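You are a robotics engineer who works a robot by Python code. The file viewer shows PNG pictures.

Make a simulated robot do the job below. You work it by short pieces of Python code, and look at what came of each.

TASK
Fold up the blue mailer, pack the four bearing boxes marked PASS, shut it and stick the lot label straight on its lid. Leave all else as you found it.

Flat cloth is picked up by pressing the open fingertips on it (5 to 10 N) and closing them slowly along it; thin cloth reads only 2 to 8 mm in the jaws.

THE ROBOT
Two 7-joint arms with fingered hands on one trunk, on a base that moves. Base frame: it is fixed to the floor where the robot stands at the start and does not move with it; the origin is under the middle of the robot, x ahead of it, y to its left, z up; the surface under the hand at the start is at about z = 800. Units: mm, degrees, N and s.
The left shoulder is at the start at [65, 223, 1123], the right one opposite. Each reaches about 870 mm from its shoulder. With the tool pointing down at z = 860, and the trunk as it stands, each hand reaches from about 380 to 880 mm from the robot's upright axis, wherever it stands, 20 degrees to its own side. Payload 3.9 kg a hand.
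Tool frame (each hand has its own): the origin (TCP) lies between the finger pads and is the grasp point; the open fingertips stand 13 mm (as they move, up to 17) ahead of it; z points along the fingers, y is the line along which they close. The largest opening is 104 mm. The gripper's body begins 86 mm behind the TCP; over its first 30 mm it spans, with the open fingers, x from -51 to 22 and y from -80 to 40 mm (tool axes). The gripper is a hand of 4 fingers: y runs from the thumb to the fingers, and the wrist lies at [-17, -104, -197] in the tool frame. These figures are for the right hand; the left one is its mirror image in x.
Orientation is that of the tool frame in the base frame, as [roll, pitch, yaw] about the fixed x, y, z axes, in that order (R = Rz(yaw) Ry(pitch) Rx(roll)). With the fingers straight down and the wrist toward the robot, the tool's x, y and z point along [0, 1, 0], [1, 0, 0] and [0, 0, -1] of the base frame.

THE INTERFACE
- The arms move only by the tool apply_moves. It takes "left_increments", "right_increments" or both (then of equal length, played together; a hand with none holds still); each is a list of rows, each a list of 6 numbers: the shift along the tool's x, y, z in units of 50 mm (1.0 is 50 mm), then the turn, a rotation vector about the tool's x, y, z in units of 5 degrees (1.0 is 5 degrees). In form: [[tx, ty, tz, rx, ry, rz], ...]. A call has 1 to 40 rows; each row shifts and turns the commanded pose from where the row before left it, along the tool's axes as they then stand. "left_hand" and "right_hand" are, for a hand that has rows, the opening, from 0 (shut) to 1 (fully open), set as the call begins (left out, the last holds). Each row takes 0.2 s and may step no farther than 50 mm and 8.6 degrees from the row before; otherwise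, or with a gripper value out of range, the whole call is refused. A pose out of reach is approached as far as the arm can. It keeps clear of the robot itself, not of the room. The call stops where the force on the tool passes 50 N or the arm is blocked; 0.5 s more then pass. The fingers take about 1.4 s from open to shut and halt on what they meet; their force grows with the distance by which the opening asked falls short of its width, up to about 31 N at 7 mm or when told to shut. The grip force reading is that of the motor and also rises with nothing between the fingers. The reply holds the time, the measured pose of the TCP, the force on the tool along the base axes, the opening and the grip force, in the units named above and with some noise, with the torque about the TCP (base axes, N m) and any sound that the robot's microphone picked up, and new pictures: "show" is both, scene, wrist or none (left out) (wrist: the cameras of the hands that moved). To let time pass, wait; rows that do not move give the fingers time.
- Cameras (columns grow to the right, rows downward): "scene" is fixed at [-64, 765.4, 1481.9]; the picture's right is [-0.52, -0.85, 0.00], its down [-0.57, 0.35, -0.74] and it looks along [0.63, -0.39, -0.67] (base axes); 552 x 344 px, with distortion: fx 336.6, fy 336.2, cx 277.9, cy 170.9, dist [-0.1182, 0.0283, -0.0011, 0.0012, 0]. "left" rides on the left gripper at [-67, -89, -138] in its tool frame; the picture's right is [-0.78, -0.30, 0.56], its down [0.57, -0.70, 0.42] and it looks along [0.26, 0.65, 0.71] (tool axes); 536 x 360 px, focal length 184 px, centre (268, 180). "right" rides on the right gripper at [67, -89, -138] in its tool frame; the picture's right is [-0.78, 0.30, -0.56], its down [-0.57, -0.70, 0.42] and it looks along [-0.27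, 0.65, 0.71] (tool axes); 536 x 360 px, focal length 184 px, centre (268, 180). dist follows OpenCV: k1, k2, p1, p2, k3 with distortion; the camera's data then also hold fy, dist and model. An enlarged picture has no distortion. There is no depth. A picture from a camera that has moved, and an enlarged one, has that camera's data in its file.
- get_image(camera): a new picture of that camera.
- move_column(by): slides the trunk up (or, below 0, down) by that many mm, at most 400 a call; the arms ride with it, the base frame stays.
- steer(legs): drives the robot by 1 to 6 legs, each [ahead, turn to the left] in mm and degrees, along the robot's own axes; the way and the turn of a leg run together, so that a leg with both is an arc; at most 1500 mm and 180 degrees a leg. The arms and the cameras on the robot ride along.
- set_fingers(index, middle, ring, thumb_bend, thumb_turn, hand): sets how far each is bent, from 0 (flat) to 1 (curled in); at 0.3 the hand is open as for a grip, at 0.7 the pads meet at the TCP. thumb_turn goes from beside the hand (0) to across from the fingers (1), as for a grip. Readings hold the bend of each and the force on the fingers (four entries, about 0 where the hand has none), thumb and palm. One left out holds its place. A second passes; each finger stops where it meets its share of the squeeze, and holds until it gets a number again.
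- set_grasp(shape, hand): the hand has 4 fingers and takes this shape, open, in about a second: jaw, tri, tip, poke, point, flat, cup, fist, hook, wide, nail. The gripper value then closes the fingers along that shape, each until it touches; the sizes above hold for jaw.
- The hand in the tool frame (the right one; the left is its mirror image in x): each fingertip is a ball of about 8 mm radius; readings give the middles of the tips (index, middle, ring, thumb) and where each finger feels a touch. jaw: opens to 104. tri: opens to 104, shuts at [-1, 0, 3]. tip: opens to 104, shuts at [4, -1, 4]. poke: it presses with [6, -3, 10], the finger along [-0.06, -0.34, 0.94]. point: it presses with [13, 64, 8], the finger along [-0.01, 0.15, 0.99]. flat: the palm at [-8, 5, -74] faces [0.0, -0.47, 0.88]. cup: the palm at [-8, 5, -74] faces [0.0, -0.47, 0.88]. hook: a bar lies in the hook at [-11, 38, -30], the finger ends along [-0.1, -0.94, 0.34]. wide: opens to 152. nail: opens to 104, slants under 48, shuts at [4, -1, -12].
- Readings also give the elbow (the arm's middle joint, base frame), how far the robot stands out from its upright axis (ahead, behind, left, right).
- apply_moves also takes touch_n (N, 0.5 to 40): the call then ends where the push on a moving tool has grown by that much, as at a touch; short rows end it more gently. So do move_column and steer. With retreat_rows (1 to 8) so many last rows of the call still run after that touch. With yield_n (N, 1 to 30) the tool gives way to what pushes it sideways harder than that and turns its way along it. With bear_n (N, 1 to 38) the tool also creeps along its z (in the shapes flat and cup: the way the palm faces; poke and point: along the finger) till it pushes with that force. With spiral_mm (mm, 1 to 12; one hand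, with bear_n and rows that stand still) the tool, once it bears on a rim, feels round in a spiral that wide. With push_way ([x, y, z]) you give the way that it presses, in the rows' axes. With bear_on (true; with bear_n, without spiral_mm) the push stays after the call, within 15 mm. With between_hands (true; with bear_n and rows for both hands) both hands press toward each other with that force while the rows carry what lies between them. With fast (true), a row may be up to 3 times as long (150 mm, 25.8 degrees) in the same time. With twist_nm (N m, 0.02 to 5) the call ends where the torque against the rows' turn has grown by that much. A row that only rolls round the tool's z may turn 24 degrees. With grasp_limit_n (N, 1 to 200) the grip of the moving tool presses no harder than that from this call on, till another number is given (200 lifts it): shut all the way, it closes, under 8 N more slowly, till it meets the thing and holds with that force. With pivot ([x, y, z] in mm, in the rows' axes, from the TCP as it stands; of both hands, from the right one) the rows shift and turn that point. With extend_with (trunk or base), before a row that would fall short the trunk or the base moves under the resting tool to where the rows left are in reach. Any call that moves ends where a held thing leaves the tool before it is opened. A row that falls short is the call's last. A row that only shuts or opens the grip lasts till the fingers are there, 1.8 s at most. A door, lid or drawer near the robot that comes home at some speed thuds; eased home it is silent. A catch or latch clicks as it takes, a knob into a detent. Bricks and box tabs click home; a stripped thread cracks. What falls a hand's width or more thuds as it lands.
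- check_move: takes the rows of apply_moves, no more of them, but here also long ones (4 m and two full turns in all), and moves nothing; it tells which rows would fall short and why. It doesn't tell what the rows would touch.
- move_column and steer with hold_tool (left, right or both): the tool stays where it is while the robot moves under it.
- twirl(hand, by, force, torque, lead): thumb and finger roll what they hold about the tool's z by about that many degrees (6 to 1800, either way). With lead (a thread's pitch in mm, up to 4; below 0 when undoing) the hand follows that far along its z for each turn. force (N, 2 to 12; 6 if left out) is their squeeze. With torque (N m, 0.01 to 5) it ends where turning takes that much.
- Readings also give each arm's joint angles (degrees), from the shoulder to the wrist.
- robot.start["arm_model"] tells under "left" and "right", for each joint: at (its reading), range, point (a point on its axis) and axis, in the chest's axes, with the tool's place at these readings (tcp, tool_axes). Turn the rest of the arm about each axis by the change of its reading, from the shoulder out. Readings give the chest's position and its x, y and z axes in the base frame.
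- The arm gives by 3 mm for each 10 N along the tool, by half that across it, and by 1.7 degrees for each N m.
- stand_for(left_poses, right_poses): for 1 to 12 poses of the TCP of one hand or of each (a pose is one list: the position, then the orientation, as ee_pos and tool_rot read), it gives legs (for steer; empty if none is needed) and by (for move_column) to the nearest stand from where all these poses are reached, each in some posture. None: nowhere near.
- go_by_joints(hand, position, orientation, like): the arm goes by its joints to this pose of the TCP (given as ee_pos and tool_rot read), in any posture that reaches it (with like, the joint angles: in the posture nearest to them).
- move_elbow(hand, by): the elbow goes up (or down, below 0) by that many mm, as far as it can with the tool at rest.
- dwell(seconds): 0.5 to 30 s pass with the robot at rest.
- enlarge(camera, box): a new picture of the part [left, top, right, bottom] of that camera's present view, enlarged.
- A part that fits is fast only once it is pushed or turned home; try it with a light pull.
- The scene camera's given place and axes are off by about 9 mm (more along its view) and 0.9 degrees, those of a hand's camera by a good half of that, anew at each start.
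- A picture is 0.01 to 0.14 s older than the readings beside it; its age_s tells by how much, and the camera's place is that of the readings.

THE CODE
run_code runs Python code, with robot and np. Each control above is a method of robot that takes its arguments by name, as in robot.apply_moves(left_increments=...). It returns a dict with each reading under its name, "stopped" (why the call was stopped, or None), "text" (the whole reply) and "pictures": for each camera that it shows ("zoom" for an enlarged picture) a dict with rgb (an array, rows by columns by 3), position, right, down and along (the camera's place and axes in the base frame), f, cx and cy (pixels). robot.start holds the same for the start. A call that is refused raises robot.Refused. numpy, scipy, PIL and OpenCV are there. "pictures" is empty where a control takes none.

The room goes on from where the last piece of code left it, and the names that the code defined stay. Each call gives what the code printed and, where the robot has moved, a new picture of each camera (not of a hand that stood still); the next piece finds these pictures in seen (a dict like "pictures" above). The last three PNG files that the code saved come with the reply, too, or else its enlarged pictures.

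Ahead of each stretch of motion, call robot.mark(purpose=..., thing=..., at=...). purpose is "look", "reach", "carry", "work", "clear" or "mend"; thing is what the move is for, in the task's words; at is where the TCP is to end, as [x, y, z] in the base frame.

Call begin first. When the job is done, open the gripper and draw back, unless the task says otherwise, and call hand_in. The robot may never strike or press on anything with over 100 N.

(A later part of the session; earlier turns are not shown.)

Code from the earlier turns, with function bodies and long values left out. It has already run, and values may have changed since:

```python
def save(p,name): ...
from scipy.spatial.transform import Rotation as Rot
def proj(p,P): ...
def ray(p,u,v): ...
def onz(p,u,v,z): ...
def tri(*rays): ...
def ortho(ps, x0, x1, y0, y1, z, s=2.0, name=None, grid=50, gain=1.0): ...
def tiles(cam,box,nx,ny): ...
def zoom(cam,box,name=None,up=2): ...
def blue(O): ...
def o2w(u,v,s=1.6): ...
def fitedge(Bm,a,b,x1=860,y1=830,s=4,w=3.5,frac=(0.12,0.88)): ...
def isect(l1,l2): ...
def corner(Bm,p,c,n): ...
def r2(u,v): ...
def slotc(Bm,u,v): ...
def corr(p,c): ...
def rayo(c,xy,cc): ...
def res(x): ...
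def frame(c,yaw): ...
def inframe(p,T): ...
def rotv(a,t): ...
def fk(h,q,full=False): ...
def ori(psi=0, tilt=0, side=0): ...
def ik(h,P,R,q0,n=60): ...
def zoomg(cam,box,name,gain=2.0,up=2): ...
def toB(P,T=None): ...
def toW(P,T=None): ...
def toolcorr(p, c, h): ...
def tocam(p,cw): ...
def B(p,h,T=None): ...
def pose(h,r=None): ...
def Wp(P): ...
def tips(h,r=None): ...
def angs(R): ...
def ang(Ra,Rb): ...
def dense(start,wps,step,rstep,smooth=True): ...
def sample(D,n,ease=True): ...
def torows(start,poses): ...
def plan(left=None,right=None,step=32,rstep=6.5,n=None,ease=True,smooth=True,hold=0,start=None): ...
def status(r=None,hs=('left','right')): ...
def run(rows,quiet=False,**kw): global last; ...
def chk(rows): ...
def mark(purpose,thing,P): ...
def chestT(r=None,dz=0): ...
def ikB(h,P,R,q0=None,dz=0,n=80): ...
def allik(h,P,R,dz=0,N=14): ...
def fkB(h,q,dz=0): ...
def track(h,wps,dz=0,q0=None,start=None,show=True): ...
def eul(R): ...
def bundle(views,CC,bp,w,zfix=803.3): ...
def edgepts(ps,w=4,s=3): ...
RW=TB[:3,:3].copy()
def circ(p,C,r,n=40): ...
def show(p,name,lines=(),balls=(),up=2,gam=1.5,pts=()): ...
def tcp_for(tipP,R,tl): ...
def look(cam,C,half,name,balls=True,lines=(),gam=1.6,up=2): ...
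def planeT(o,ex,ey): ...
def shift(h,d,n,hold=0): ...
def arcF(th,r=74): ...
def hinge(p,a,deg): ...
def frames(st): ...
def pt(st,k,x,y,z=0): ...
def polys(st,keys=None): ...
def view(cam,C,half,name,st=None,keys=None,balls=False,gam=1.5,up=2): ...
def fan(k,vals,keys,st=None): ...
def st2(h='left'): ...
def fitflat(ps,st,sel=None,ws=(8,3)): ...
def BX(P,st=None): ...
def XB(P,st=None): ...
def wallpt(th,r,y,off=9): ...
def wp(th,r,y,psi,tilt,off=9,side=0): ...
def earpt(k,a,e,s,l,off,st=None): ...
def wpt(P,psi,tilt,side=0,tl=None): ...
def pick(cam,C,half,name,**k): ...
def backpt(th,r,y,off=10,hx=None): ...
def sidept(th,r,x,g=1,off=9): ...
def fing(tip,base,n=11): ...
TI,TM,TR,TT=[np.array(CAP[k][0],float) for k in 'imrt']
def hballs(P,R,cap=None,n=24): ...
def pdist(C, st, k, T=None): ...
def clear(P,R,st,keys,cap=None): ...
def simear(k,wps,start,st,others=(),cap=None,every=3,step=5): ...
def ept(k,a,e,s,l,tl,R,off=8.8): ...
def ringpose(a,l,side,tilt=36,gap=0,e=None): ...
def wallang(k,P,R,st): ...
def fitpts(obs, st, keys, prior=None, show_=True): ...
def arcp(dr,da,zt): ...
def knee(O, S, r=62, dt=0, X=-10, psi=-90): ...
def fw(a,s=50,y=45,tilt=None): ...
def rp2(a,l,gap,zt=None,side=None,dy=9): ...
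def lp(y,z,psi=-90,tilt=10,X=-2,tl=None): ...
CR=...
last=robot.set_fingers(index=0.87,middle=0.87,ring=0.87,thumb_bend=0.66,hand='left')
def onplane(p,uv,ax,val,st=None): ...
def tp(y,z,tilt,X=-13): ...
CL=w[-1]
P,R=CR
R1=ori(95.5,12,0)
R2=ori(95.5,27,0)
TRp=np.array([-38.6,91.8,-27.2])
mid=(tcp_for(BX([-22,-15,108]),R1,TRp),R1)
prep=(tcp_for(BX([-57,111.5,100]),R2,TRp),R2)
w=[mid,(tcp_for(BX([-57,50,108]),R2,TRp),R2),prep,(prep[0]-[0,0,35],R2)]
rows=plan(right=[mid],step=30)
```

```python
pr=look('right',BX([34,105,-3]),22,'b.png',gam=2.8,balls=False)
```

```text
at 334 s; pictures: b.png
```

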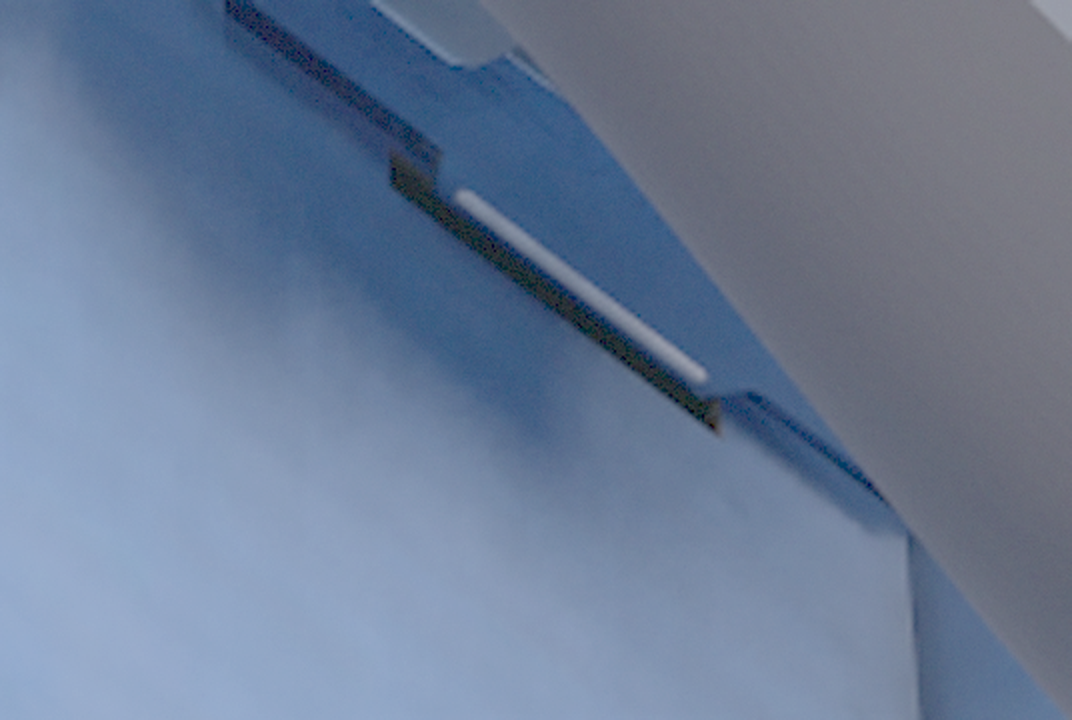

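```python
w=[(tcp_for(BX([-57,55,106]),R2,TRp),R2),prep]
run(plan(right=w,step=28,rstep=5)); 
psn=look('scene',BX([-55,105,75]),55,'a.png',balls=True,gam=2.0)
pl=look('left',BX([-55,108,80]),40,'b.png',balls=True,gam=2.2)
print(np.round([XB(t) for t in tips('right')],1))
```

```text
t 335.5 stopped: None ["right joints allow a turn about the tool's z of: [70.0, -160.0]"]
  right [-110.7   97.4   33.5] [95.6 26.7  0. ] F [0.3 0.  0.3] gap 95.8 ff [0.0, 0.0, 0.0, 0.0, 0.0, 0.0] q [16, 13, -31, 100, 74, -70, -59]
    tips [[-134.6, 170.1, 97.8], [-108.2, 183.5, 97.6], [-80.2, 175.2, 92.9], [-155.8, 122.1, 100.4]]
[[-111.2  114.    97.8]
 [ -83.6  124.8   97.6]
 [ -56.5  113.8   92.9]
 [-136.9   68.2  100.4]]
at 335 s; pictures: scene, right, a.png, b.png
```

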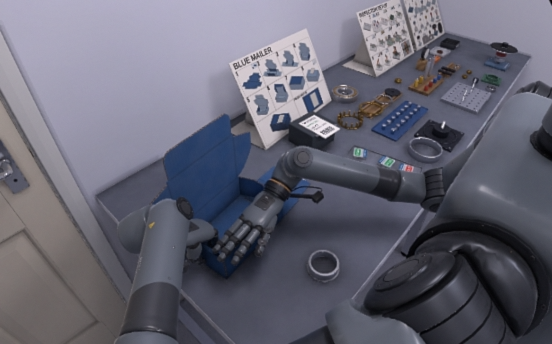

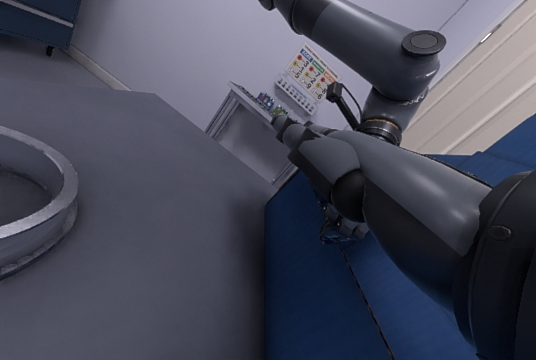

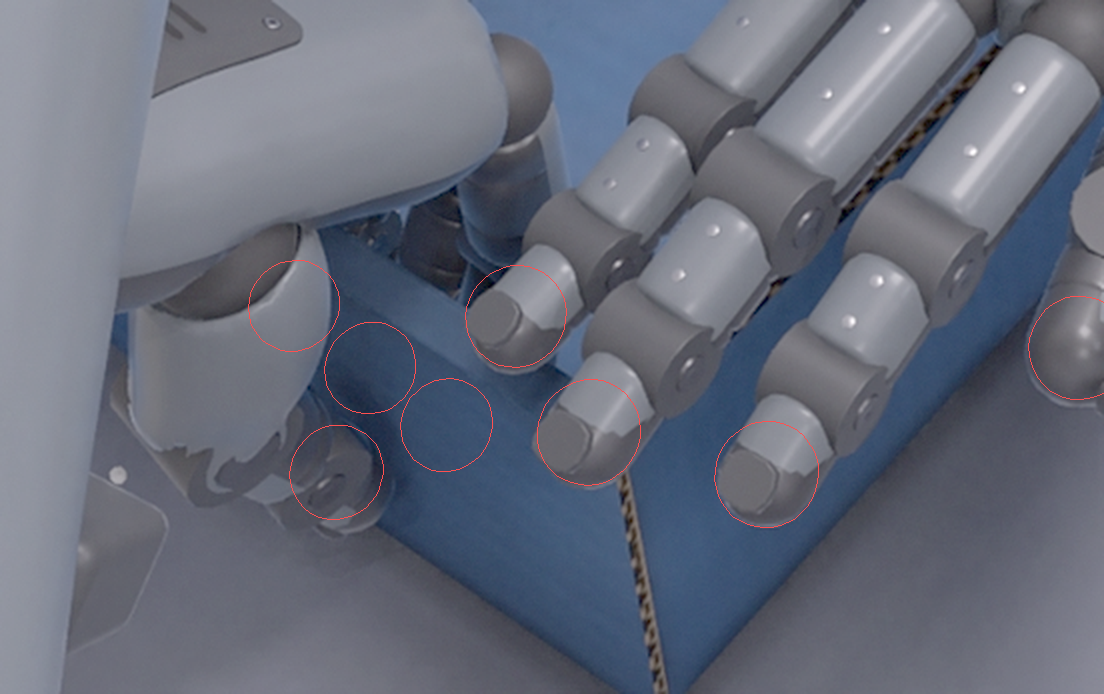

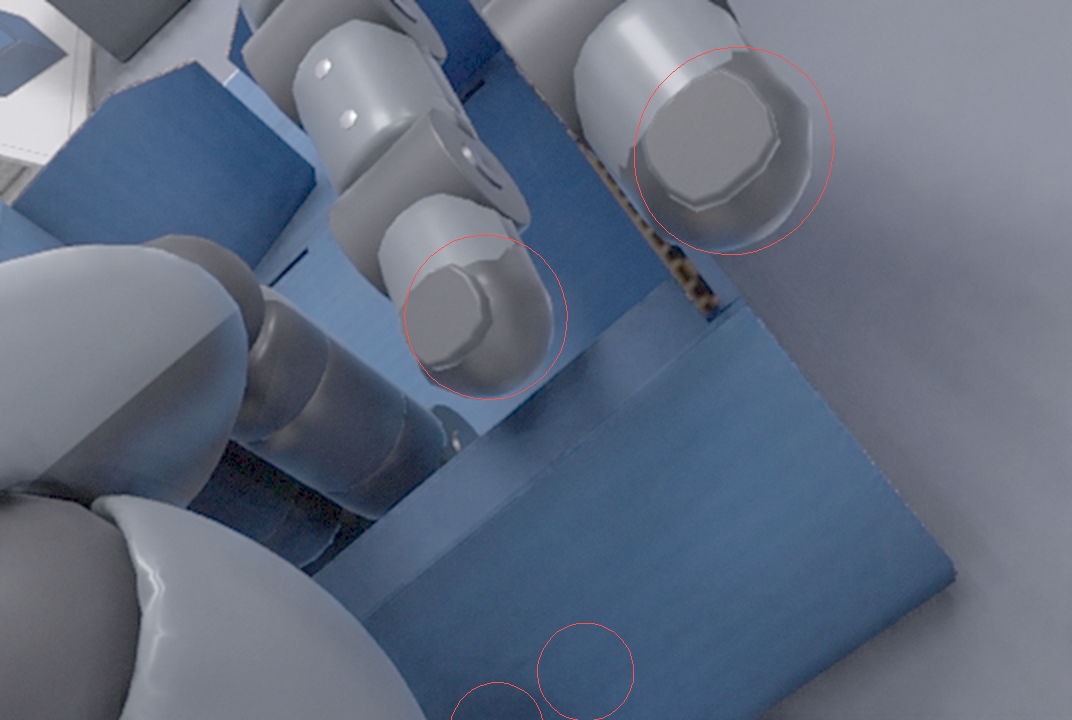

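```python
P,R=pose('right'); dn=[float(v) for v in R.T@np.array([0,0,-1.])]
mark('work','top of the left wall of the blue mailer',P+[0,2.5,-12])
run(shift('right',[-0.3,3,-22],4),touch_n=6); st2('right')
run({'right_increments':[[0.]*6]*10},bear_n=30,push_way=dn); st2('right'); status(hs=['left'])
psn=look('scene',BX([-55,105,75]),55,'a.png',balls=False,gam=2.0)
pl=look('left',BX([-55,108,75]),30,'b.png',balls=False,gam=2.2)
```

```text
t 336.8 stopped: None ["right joints allow a turn about the tool's z of: [60.0, -160.0]"]
  right [-113.2  101.2   14.5] [95.5 27.8 -0.3] F [-0.  -2.6  4.7] gap 95.8 ff [0.1, 0.1, 4.6, 0.0, 0.1, 0.0] q [16, 12, -31, 96, 74, -68, -63]
    tips [[-137.3, 172.7, 80.1], [-110.8, 186.0, 80.3], [-81.9, 179.0, 82.2], [-158.5, 124.6, 81.7]]
  touch [None, None, [-82.5, 171.3, 77.7], None] meanF None tipsT [[16.8, 95.6, -23.9], [-10.8, 105.1, -18.9], [-38.9, 97.4, -25.0], [42.5, 55.9, -46.8]] [0.0, 0.0, 0.0, 0.33, 0.0]
t 339.3 stopped: None ["right joints allow a turn about the tool's z of: [60.0, -150.0]"]
  right [-110.9  102.1    5.8] [94.5 26.1 -2.7] F [-3.6 -4.1 30.4] gap 95.8 ff [0.0, 0.2, 11.3, 0.0, 0.1, 0.0] q [15, 12, -33, 96, 72, -66, -64]
    tips [[-136.5, 175.7, 68.4], [-109.8, 188.5, 69.4], [-82.2, 182.6, 80.1], [-156.6, 127.9, 70.6]]
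  touch [None, None, [-80.7, 171.0, 78.0], None] meanF [-2.99 -4.73 23.4 ] tipsT [[16.8, 95.6, -23.9], [-10.8, 105.1, -18.9], [-38.4, 102.0, -30.9], [40.4, 55.7, -47.1]] [0.0, 0.0, 0.0, 0.7, 0.0]
t 339.3 stopped: None ["right joints allow a turn about the tool's z of: [60.0, -150.0]"]
  left [-35.9 179.7  22.1] [-84.6  -0.    0.9] F [-2.3  4.5 27.4] gap 9.7 ff [16.5, 9.4, 4.2, 0.0, 34.8, 0.1] q [33, 58, -46, 101, 92, -59, -53]
    tips [[-42.7, 170.1, 19.1], [-23.8, 171.8, 20.0], [-5.4, 173.9, 23.6], [-37.4, 190.1, 21.6]]
at 339 s; pictures: scene, right, a.png, b.png
```

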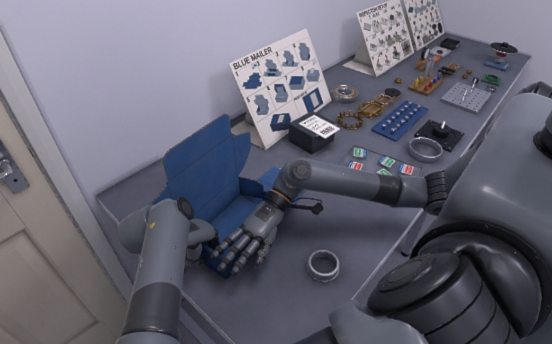

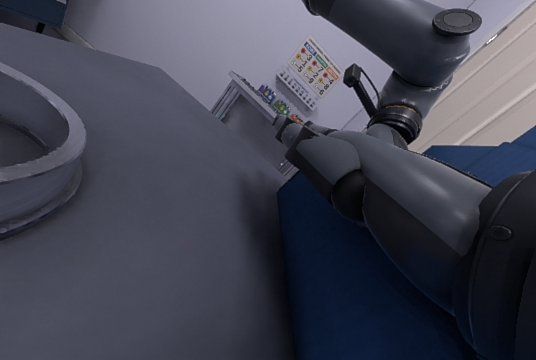

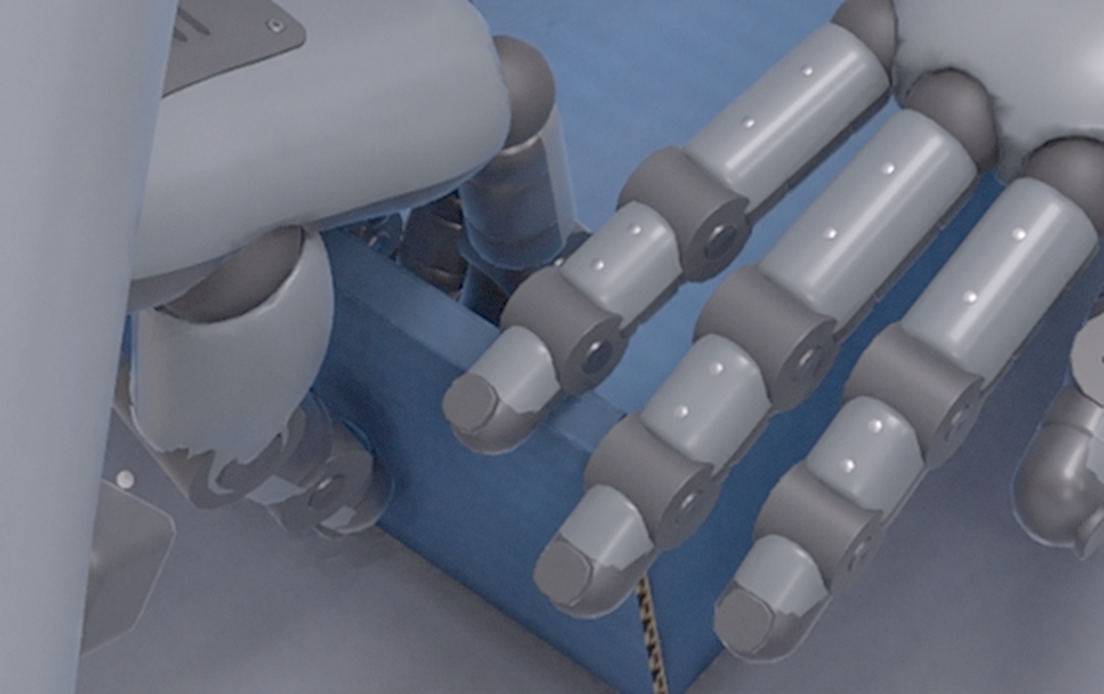

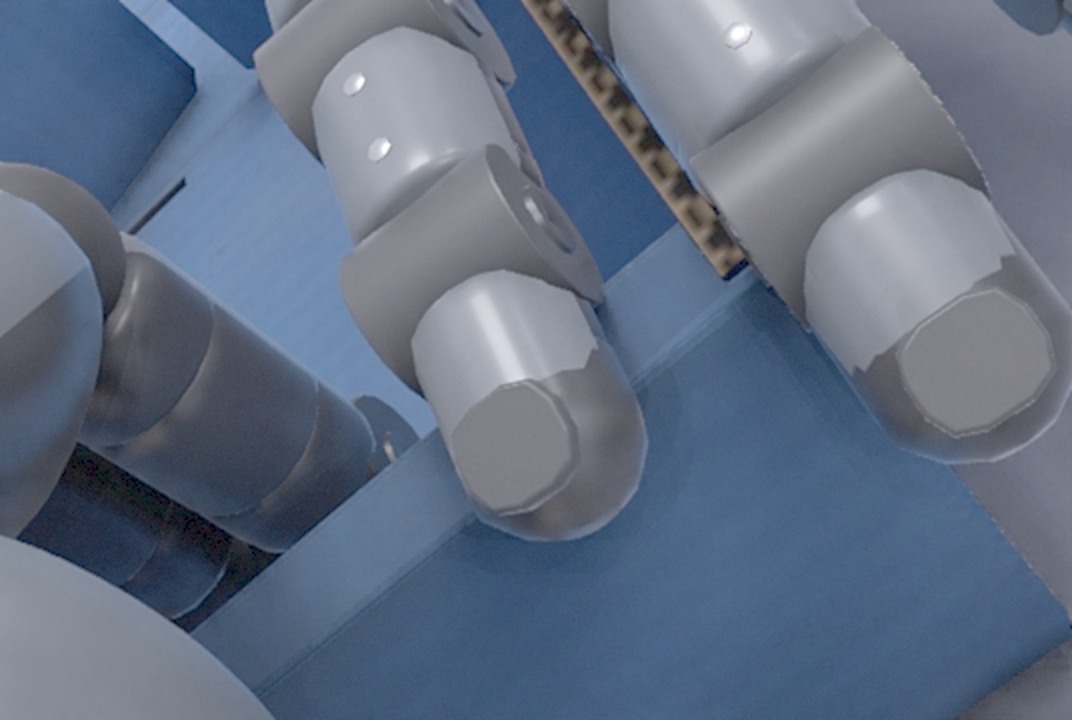

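```python
mark('work','left wall of the blue mailer',pose('left')[0])
run(shift('left',[0.5,0.5,11],2,hold=6),left_hand=0.0,grasp_limit_n=6); st2('left'); status(hs=['right']); st2('right')
psn=look('scene',BX([-55,105,75]),55,'a.png',balls=False,gam=2.0)
pl=look('left',BX([-55,108,75]),30,'b.png',balls=False,gam=2.2)
view('scene',BX([0,30,60]),200,'c.png',gam=1.8,balls=True)
```

```text
t 341.4 stopped: None ["left joints allow a turn about the tool's z of: [150.0, -170.0]"]
  left [-35.3 179.7  21.6] [-84.7   0.1   0.5] F [ 1.9 -0.8  4.8] gap 9.0 ff [1.4, 2.6, 1.2, 0.0, 4.3, 0.0] q [33, 58, -45, 101, 93, -60, -53]
    tips [[-42.5, 167.2, 18.2], [-23.1, 170.0, 17.8], [-4.0, 172.1, 20.5], [-35.8, 190.4, 19.5]]
  touch [[-42.6, 172.5, 18.0], [-24.1, 176.0, 17.4], [-5.7, 177.7, 20.8], [-34.6, 183.7, 20.1]] meanF [ 1.57 -0.31  6.33] tipsT [[-8.3, 11.7, 3.3], [11.3, 10.7, 3.9], [30.5, 10.4, 1.3], [0.5, -10.7, 2.1]] [0.68, 0.68, 0.68, 0.67, 1.0]
t 341.4 stopped: None ["left joints allow a turn about the tool's z of: [150.0, -170.0]"]
  right [-110.   103.8    7.3] [94.3 27.3 -3.2] F [-8.6 -0.5 34.6] gap 95.8 ff [0.1, 0.0, 20.4, 0.0, 0.0, 0.0] q [14, 12, -32, 97, 72, -65, -65]
    tips [[-135.9, 176.1, 71.3], [-109.2, 188.9, 72.8], [-80.2, 181.8, 76.1], [-156.1, 128.4, 72.3]]
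  touch [None, None, [-80.7, 173.0, 75.6], None] meanF [-8.08 -1.97 33.84] tipsT [[16.8, 95.6, -23.9], [-10.8, 105.1, -18.9], [-39.3, 97.7, -24.7], [40.4, 55.7, -47.1]] [0.0, 0.0, 0.0, 0.7, 0.0]
at 341 s; pictures: scene, a.png, b.png, c.png
```

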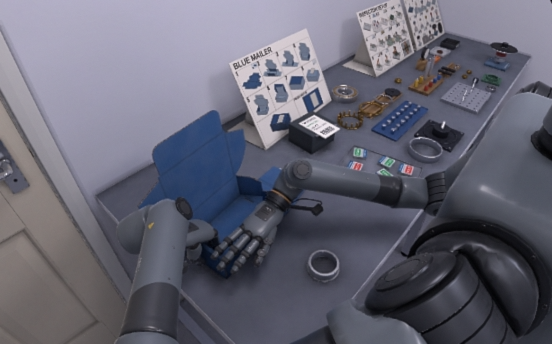

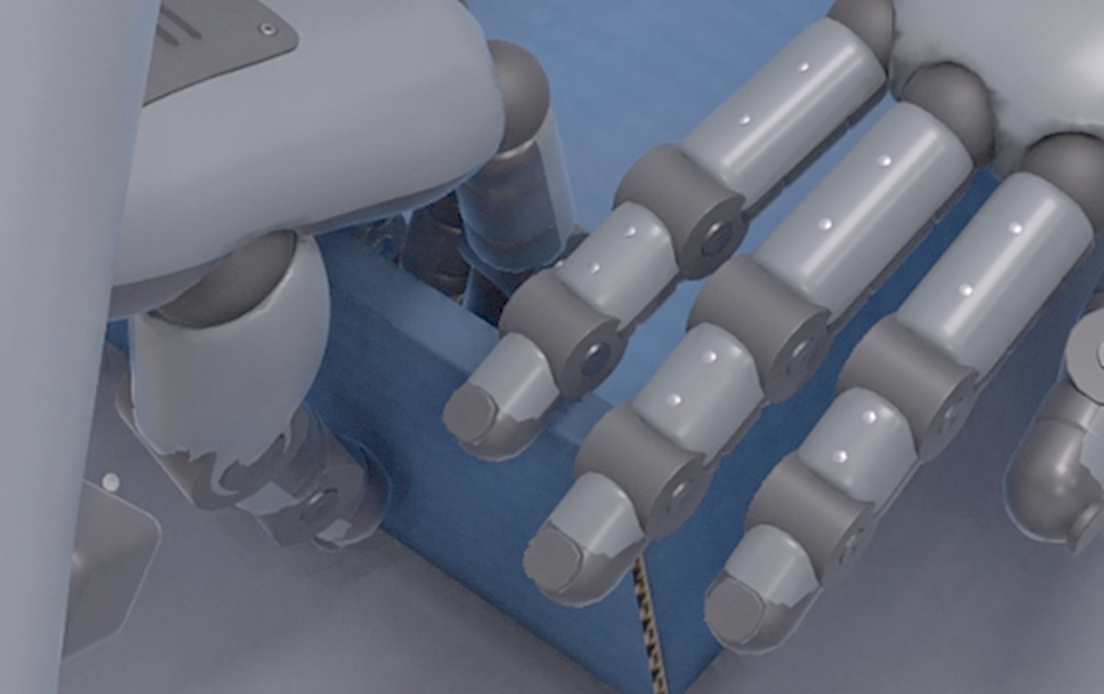

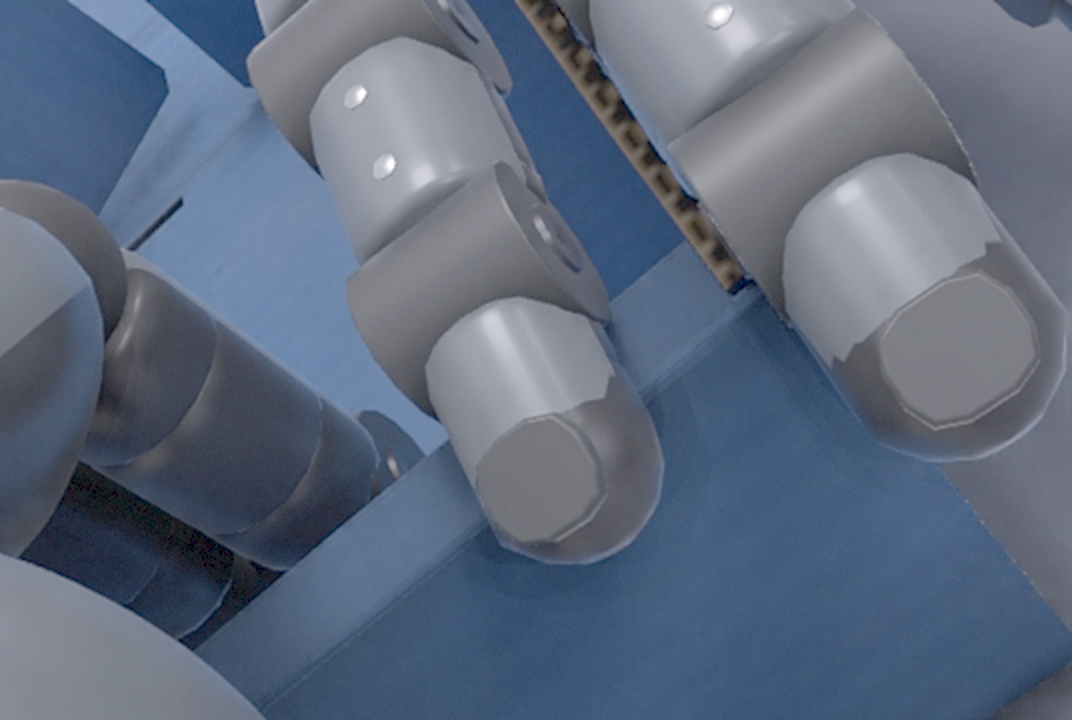

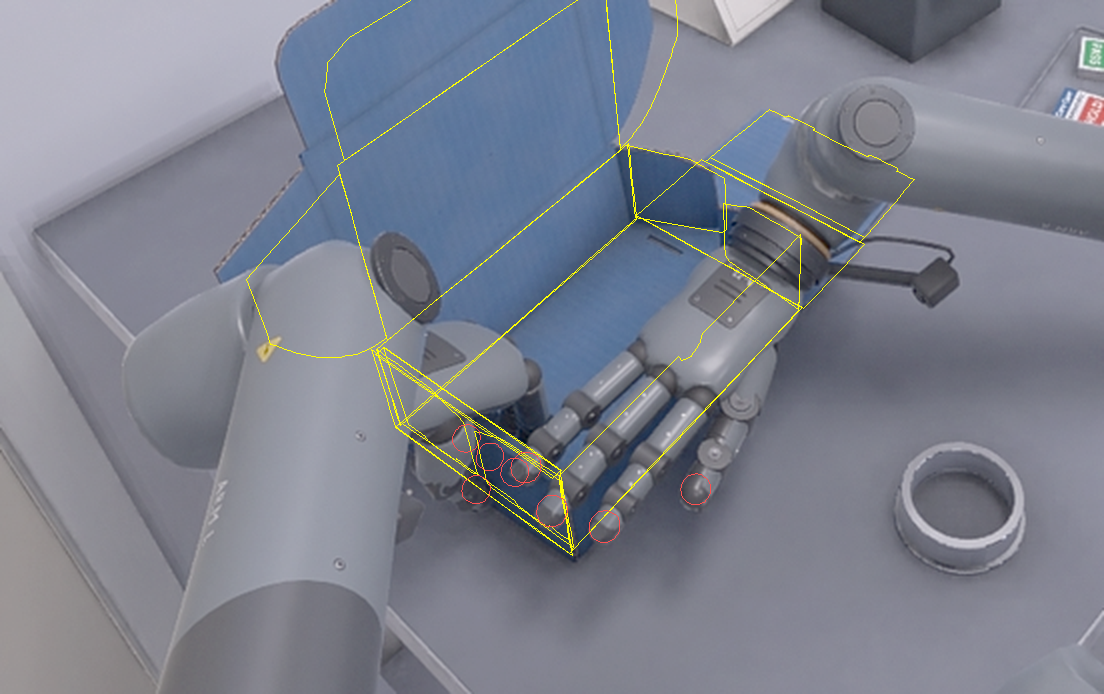

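```python
P,R=pose('right'); piv=[-39.0,91.0,-24.0]
# rotate about the tool x axis so that the palm rises, and roll back so the ring finger is the lowest
R3=ori(94.3,18,1); rv=np.degrees(Rot.from_matrix(R.T@R3).as_rotvec())/5/4
dn=[float(v) for v in R3.T@np.array([0,0,-1.])]
mark('work','top of the left wall of the blue mailer',tcp_for(P+R@np.array(piv),R3,piv))
run({'right_increments':[[0,0,0]+[float(v) for v in rv]]*4+[[0.]*6]*6},pivot=piv,bear_n=32,push_way=dn); st2('right'); status(hs=['left']); st2('left')
psn=look('scene',BX([-55,105,75]),55,'a.png',balls=False,gam=2.0)
pl=look('left',BX([-55,108,75]),30,'b.png',balls=False,gam=2.2)
view('scene',BX([0,30,60]),200,'c.png',gam=1.8,balls=True)
```

```text
t 343.6 stopped: None ["right joints allow a turn about the tool's z of: [70.0, -150.0]"]
  right [-113.    99.9   10.8] [96.  22.6  0.9] F [-2.7  0.5 31.8] gap 95.8 ff [0.0, 0.7, 30.7, 0.0, 0.1, 0.0] q [18, 13, -34, 97, 70, -69, -58]
    tips [[-137.0, 176.9, 69.8], [-110.4, 190.9, 69.0], [-81.7, 184.6, 74.4], [-155.7, 128.9, 76.3]]
  touch [None, [-101.4, 174.2, 71.4], [-81.3, 175.6, 73.9], None] meanF [-2.56  0.88 31.06] tipsT [[16.8, 95.6, -23.9], [-11.2, 105.8, -19.2], [-39.0, 99.5, -28.2], [40.4, 55.7, -47.1]] [0.0, 0.0, 0.0, 0.7, 0.0]
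t 343.6 stopped: None ["right joints allow a turn about the tool's z of: [70.0, -150.0]"]
  left [-36.6 180.   21.1] [-84.7  -0.    0.3] F [ 0.6 -0.3  4.3] gap 10.2 ff [1.9, 2.3, 0.8, 0.1, 5.1, 0.0] q [33, 58, -45, 101, 93, -60, -53]
    tips [[-43.8, 167.6, 17.7], [-24.7, 169.9, 18.4], [-6.0, 171.9, 20.4], [-37.1, 190.7, 19.0]]
  touch [[-43.9, 174.3, 17.8], [-25.6, 176.5, 18.0], [-6.8, 178.8, 20.4], [-37.7, 184.1, 19.0]] meanF [ 0.66 -0.14  4.24] tipsT [[-8.3, 11.7, 3.3], [10.9, 11.1, 2.7], [29.7, 10.8, 0.8], [0.5, -10.7, 2.1]] [0.69, 0.69, 0.68, 0.67, 1.0]
at 344 s; pictures: scene, right, a.png, b.png, c.png
```

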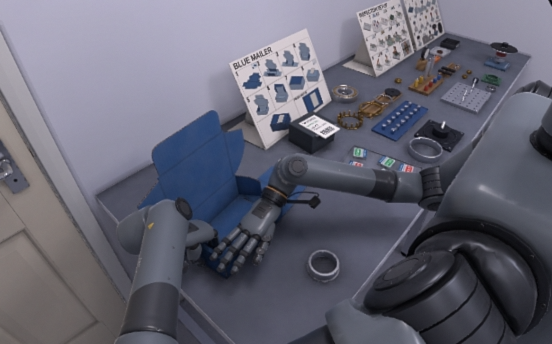

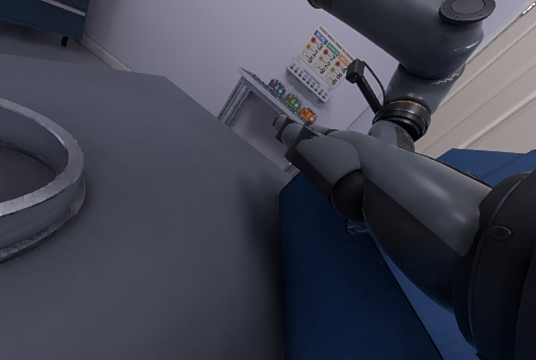

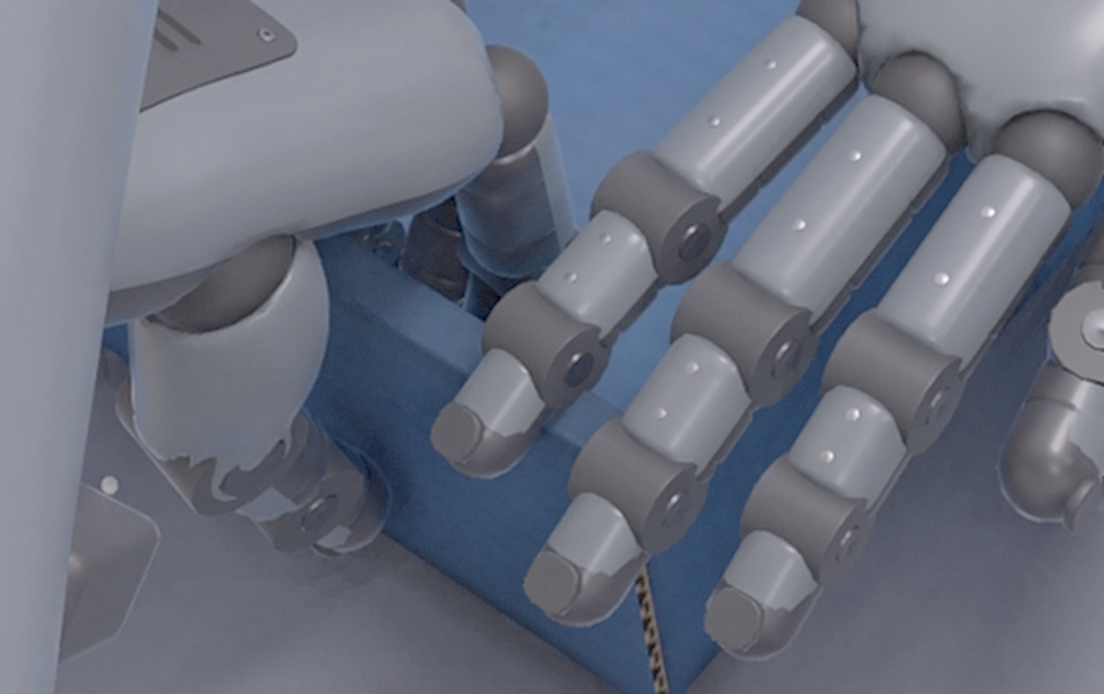

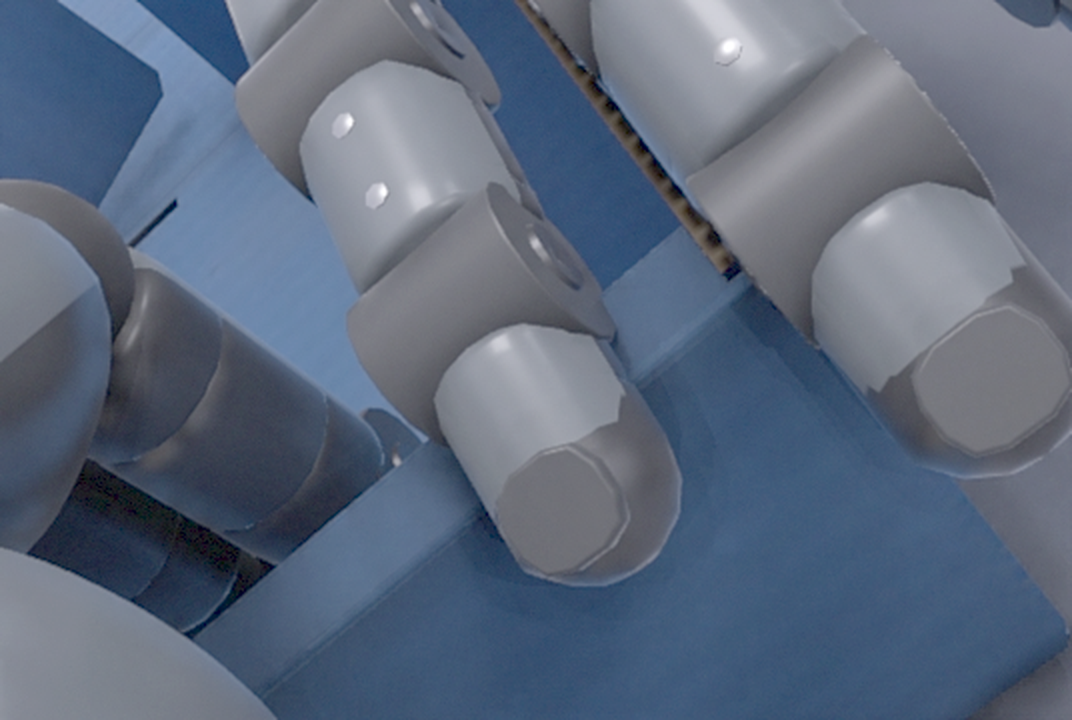

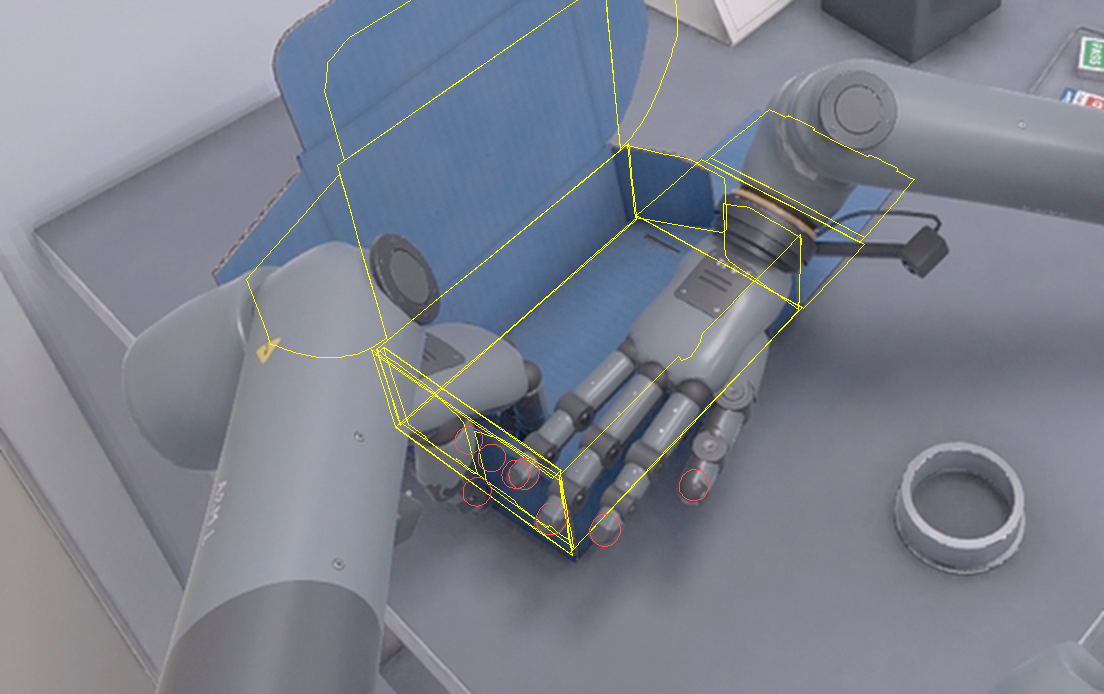

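```python
KN=set(last.keys())|{'left_mean force','right_mean force','left_touch','right_touch',"left joints allow a turn about the tool's z of","right joints allow a turn about the tool's z of"}
print(sorted(last.keys()))
def status(r=None,hs=('left','right')):
    r=last if r is None else r
    ex=[l for l in r['text'].split('\n') if l.split(':')[0] not in KN]
    print('t',r['time'],'stopped:',r['stopped'],ex)
    for h in hs:
        P,R=pose(h,r); print(' ',h,np.round(P,1),angs(R),'F',np.round(RW.T@np.array(r[h+'_wrist_force']),1),'gap',r[h+'_finger_gap'],'ff',r[h+'_finger forces'],'q',np.round(r[h+'_joint angles']).astype(int).tolist())
        print('    tips',np.round(tips(h,r),1).tolist())
mark('clear','left wall of the blue mailer',pose('left')[0])
run({'left_increments':[[0.]*6]*3},left_hand=0.24,grasp_limit_n=200); st2('left'); status(hs=['right'])
```

```text
['chest axes', 'chest position', 'left_bend', 'left_ee_pos', 'left_elbow', 'left_finger forces', 'left_finger_gap', 'left_fingertips', 'left_grip_force', 'left_joint angles', 'left_mean force', 'left_shape', 'left_tool_rot', 'left_torque', 'left_touch', 'left_wrist_force', 'pictures', "right joints allow a turn about the tool's z of", 'right_bend', 'right_ee_pos', 'right_elbow', 'right_finger forces', 'right_finger_gap', 'right_fingertips', 'right_grip_force', 'right_joint angles', 'right_mean force', 'right_shape', 'right_tool_rot', 'right_torque', 'right_touch', 'right_wrist_force', 'robot x, y, heading', 'stands out', 'stopped', 'text', 'time', 'trunk travel left (down, up)']
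t 346.3 stopped: None []
  left [-35.9 181.1  20.1] [-84.8   0.1   0.1] F [-0.7 -1.  -0.5] gap 26.3 ff [0.7, 0.2, 0.0, 0.0, 0.0, 0.0] q [33, 58, -45, 100, 93, -60, -53]
    tips [[-43.2, 160.8, 15.9], [-22.8, 161.0, 16.3], [-3.1, 162.9, 19.2], [-37.9, 201.8, 17.1]]
  touch [[-43.7, 166.3, 16.2], None, None, None] meanF [-0.02 -0.65  0.49] tipsT [[-9.1, 19.6, 4.2], [11.2, 21.2, 3.8], [31.0, 21.1, 1.0], [-0.1, -20.8, 2.9]] [0.61, 0.6, 0.6, 0.6, 1.0]
t 346.3 stopped: None []
  right [-112.7   99.1    8.7] [96.  22.2  1.1] F [-3.  -0.1 30.4] gap 95.8 ff [0.0, 1.0, 29.1, 0.0, 0.0, 0.0] q [18, 13, -34, 97, 70, -69, -58]
    tips [[-136.6, 176.6, 67.2], [-109.9, 190.6, 66.2], [-81.0, 185.6, 73.4], [-155.2, 128.7, 74.1]]
at 346 s; pictures: scene, left
```

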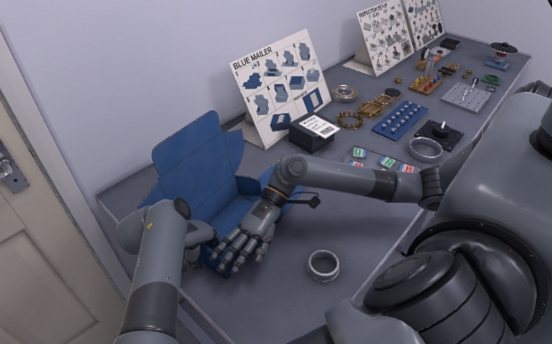

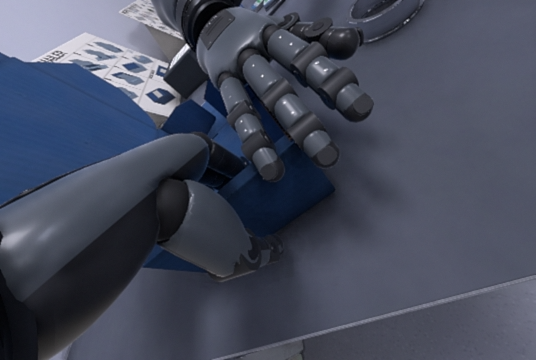

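```python
mark('mend','left wall of the blue mailer',pose('left')[0])
run({'left_increments':[[0.]*6]*3},left_hand=0.0,grasp_limit_n=200); st2('left')
P,R=pose('right'); print(np.round(XB(tips('right')[2]),1))
# take the load off: the aim lies about 17 mm below the measured pose
R4=ori(95.5,15,4)
rows=shift('right',[0,-2,30],3)
run(rows); print(np.round(XB(tips('right')[2]),1))
P,R=pose('right'); tl=np.array(last['right_fingertips'][2])
g=(tcp_for(BX([-56,107,90]),R4,TR),R4)
mark('mend','top of the left wall of the blue mailer',g[0])
run(plan(right=[g],step=15,rstep=4,hold=1)); print(np.round([XB(t) for t in tips('right')],1))
psn=look('scene',BX([-55,105,75]),40,'a.png',balls=True,gam=2.0)
pl=look('left',BX([-55,108,78]),30,'b.png',balls=True,gam=2.2)
view('scene',BX([0,30,60]),200,'c.png',gam=1.8,balls=True)
```

```text
t 348.4 stopped: None []
  left [-35.  184.7  18. ] [-84.8  -0.   -0.1] F [ 0.2  4.5 -0.1] gap 11.2 ff [11.6, 6.5, 4.2, 0.0, 26.4, 0.0] q [33, 58, -45, 100, 93, -60, -54]
    tips [[-41.2, 169.0, 16.3], [-21.9, 170.4, 14.6], [-2.7, 173.4, 18.1], [-36.3, 190.6, 16.8]]
  touch [[-42.5, 174.5, 16.0], [-22.9, 176.9, 16.0], [-4.8, 178.2, 18.5], [-34.1, 185.1, 16.9]] meanF [ 0.01  0.85 -0.05] tipsT [[-7.6, 15.1, 1.7], [11.7, 15.4, 3.3], [31.1, 14.1, -0.2], [-0.8, -6.0, 1.2]] [0.66, 0.66, 0.66, 0.7, 1.0]
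[-54.4 123.5  74.7]
t 349.5 stopped: None []
  right [-112.3  100.4   29.6] [96.  19.5  3.1] F [ 0.1  6.4 13.5] gap 95.8 ff [0.0, 0.0, 14.8, 0.1, 0.0, 0.1] q [20, 13, -34, 99, 68, -72, -51]
    tips [[-134.6, 180.6, 84.8], [-107.3, 193.9, 81.4], [-81.3, 183.0, 72.6], [-152.9, 133.1, 94.6]]
[-56.9 121.7  72.6]
t 350.6 stopped: None []
  right [-112.9   74.4   40. ] [95.9 13.5  4.9] F [-0.8  8.6  4.1] gap 95.8 ff [0.1, 0.0, 7.8, 0.0, 0.0, 0.0] q [22, 16, -35, 103, 67, -77, -45]
    tips [[-134.6, 160.0, 86.8], [-108.3, 173.8, 82.7], [-81.4, 164.1, 76.9], [-152.3, 113.7, 102.0]]
[[-112.1  103.9   86.8]
 [ -84.7  115.2   82.7]
 [ -58.8  102.9   76.9]
 [-134.2   59.5  102. ]]
at 351 s; pictures: scene, right, left, a.png, b.png, c.png
```

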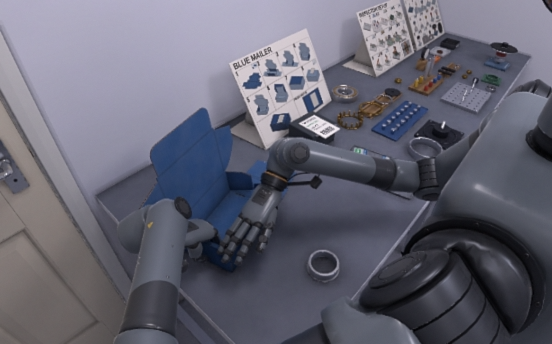

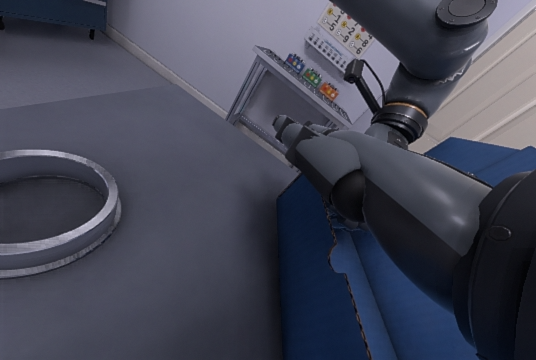

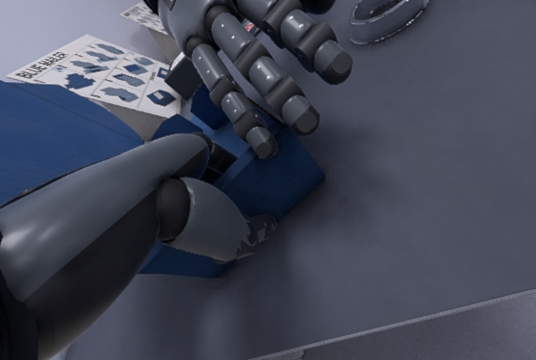

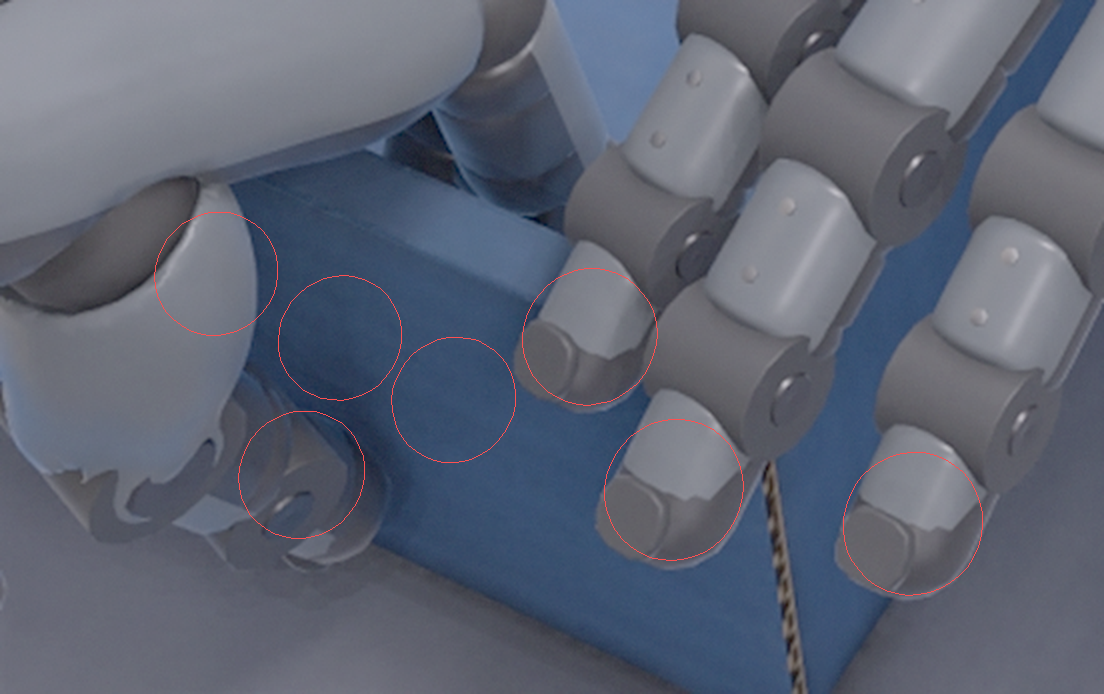

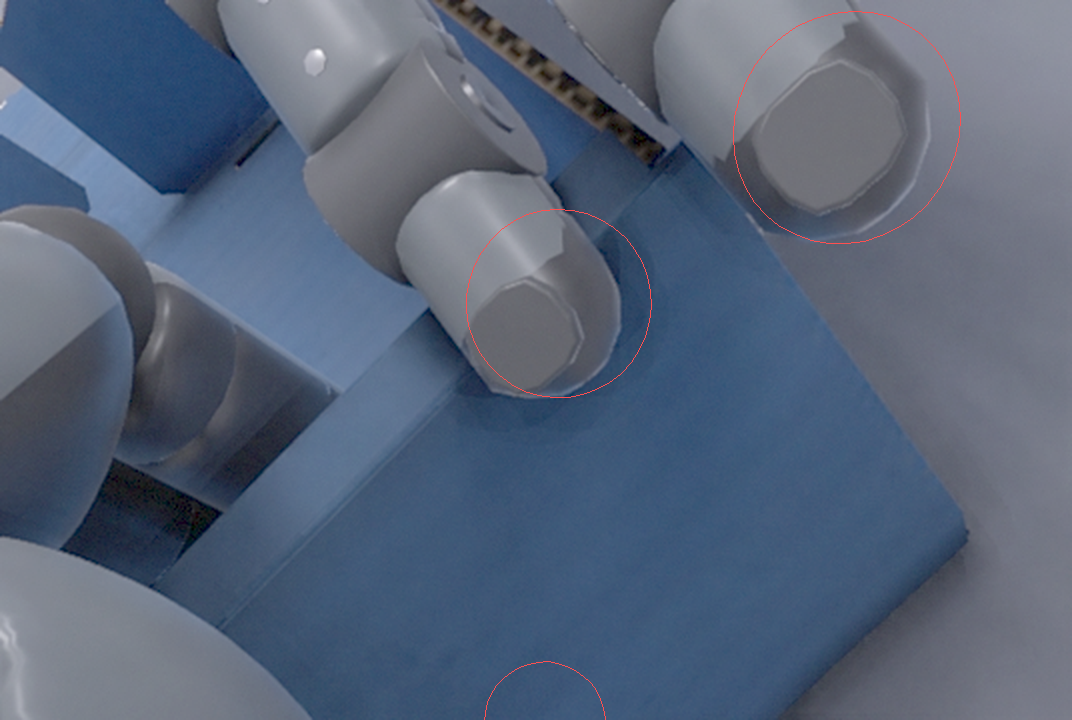

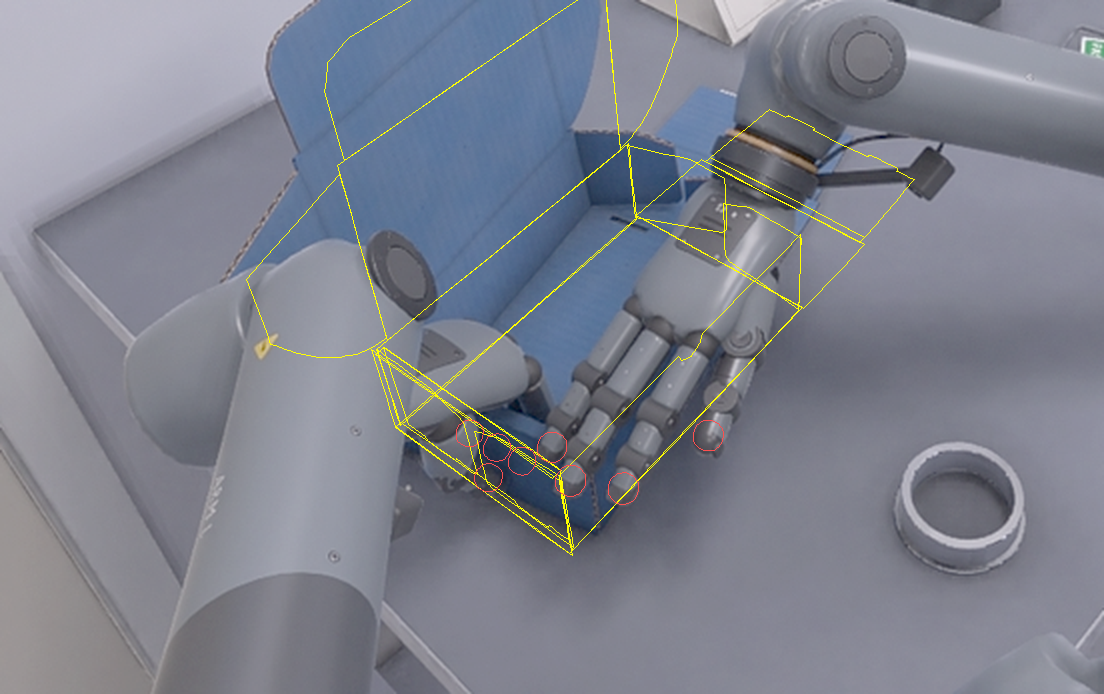

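```python
mark('mend','top of the left wall of the blue mailer',pose('right')[0]+[0,8,26])
run(shift('right',[0,8,26],3,hold=1)); status(hs=['left']); st2('left')
psn=view('scene',BX([0,30,60]),200,'a.png',gam=1.8,balls=True)
pl=view('left',BX([-30,80,50]),100,'b.png',gam=2.0,balls=True)
pr=view('right',BX([0,60,30]),120,'c.png',gam=2.2,balls=False)
```

```text
t 352.5 stopped: None []
  right [-114.6   79.6   66.5] [95.1 13.   5.3] F [-0.8 -0.4  0.2] gap 95.8 ff [0.0, 0.0, 0.1, 0.0, 0.0, 0.0] q [23, 16, -34, 106, 66, -79, -41]
    tips [[-134.9, 165.9, 112.6], [-109.3, 179.8, 106.9], [-80.3, 171.7, 107.9], [-153.2, 120.0, 128.4]]
t 352.5 stopped: None []
  left [-32.8 181.5  16.8] [-84.5   0.2  -0.1] F [ 0.4 -0.4  1.6] gap 11.3 ff [16.2, 7.3, 1.7, 0.0, 24.2, 0.1] q [33, 58, -45, 100, 93, -60, -53]
    tips [[-39.5, 163.8, 14.0], [-20.3, 167.9, 15.4], [-2.4, 173.5, 17.3], [-34.7, 184.8, 16.3]]
  touch [[-40.6, 168.1, 14.2], [-21.7, 173.3, 14.4], [-3.6, 179.2, 18.1], [-32.8, 181.3, 16.3]] meanF None tipsT [[-8.3, 16.9, 2.8], [11.2, 14.7, 1.4], [29.6, 10.8, -0.5], [-1.5, -3.5, 0.5]] [0.64, 0.67, 0.69, 0.72, 1.0]
at 353 s; pictures: scene, right, left, a.png, b.png, c.png
```

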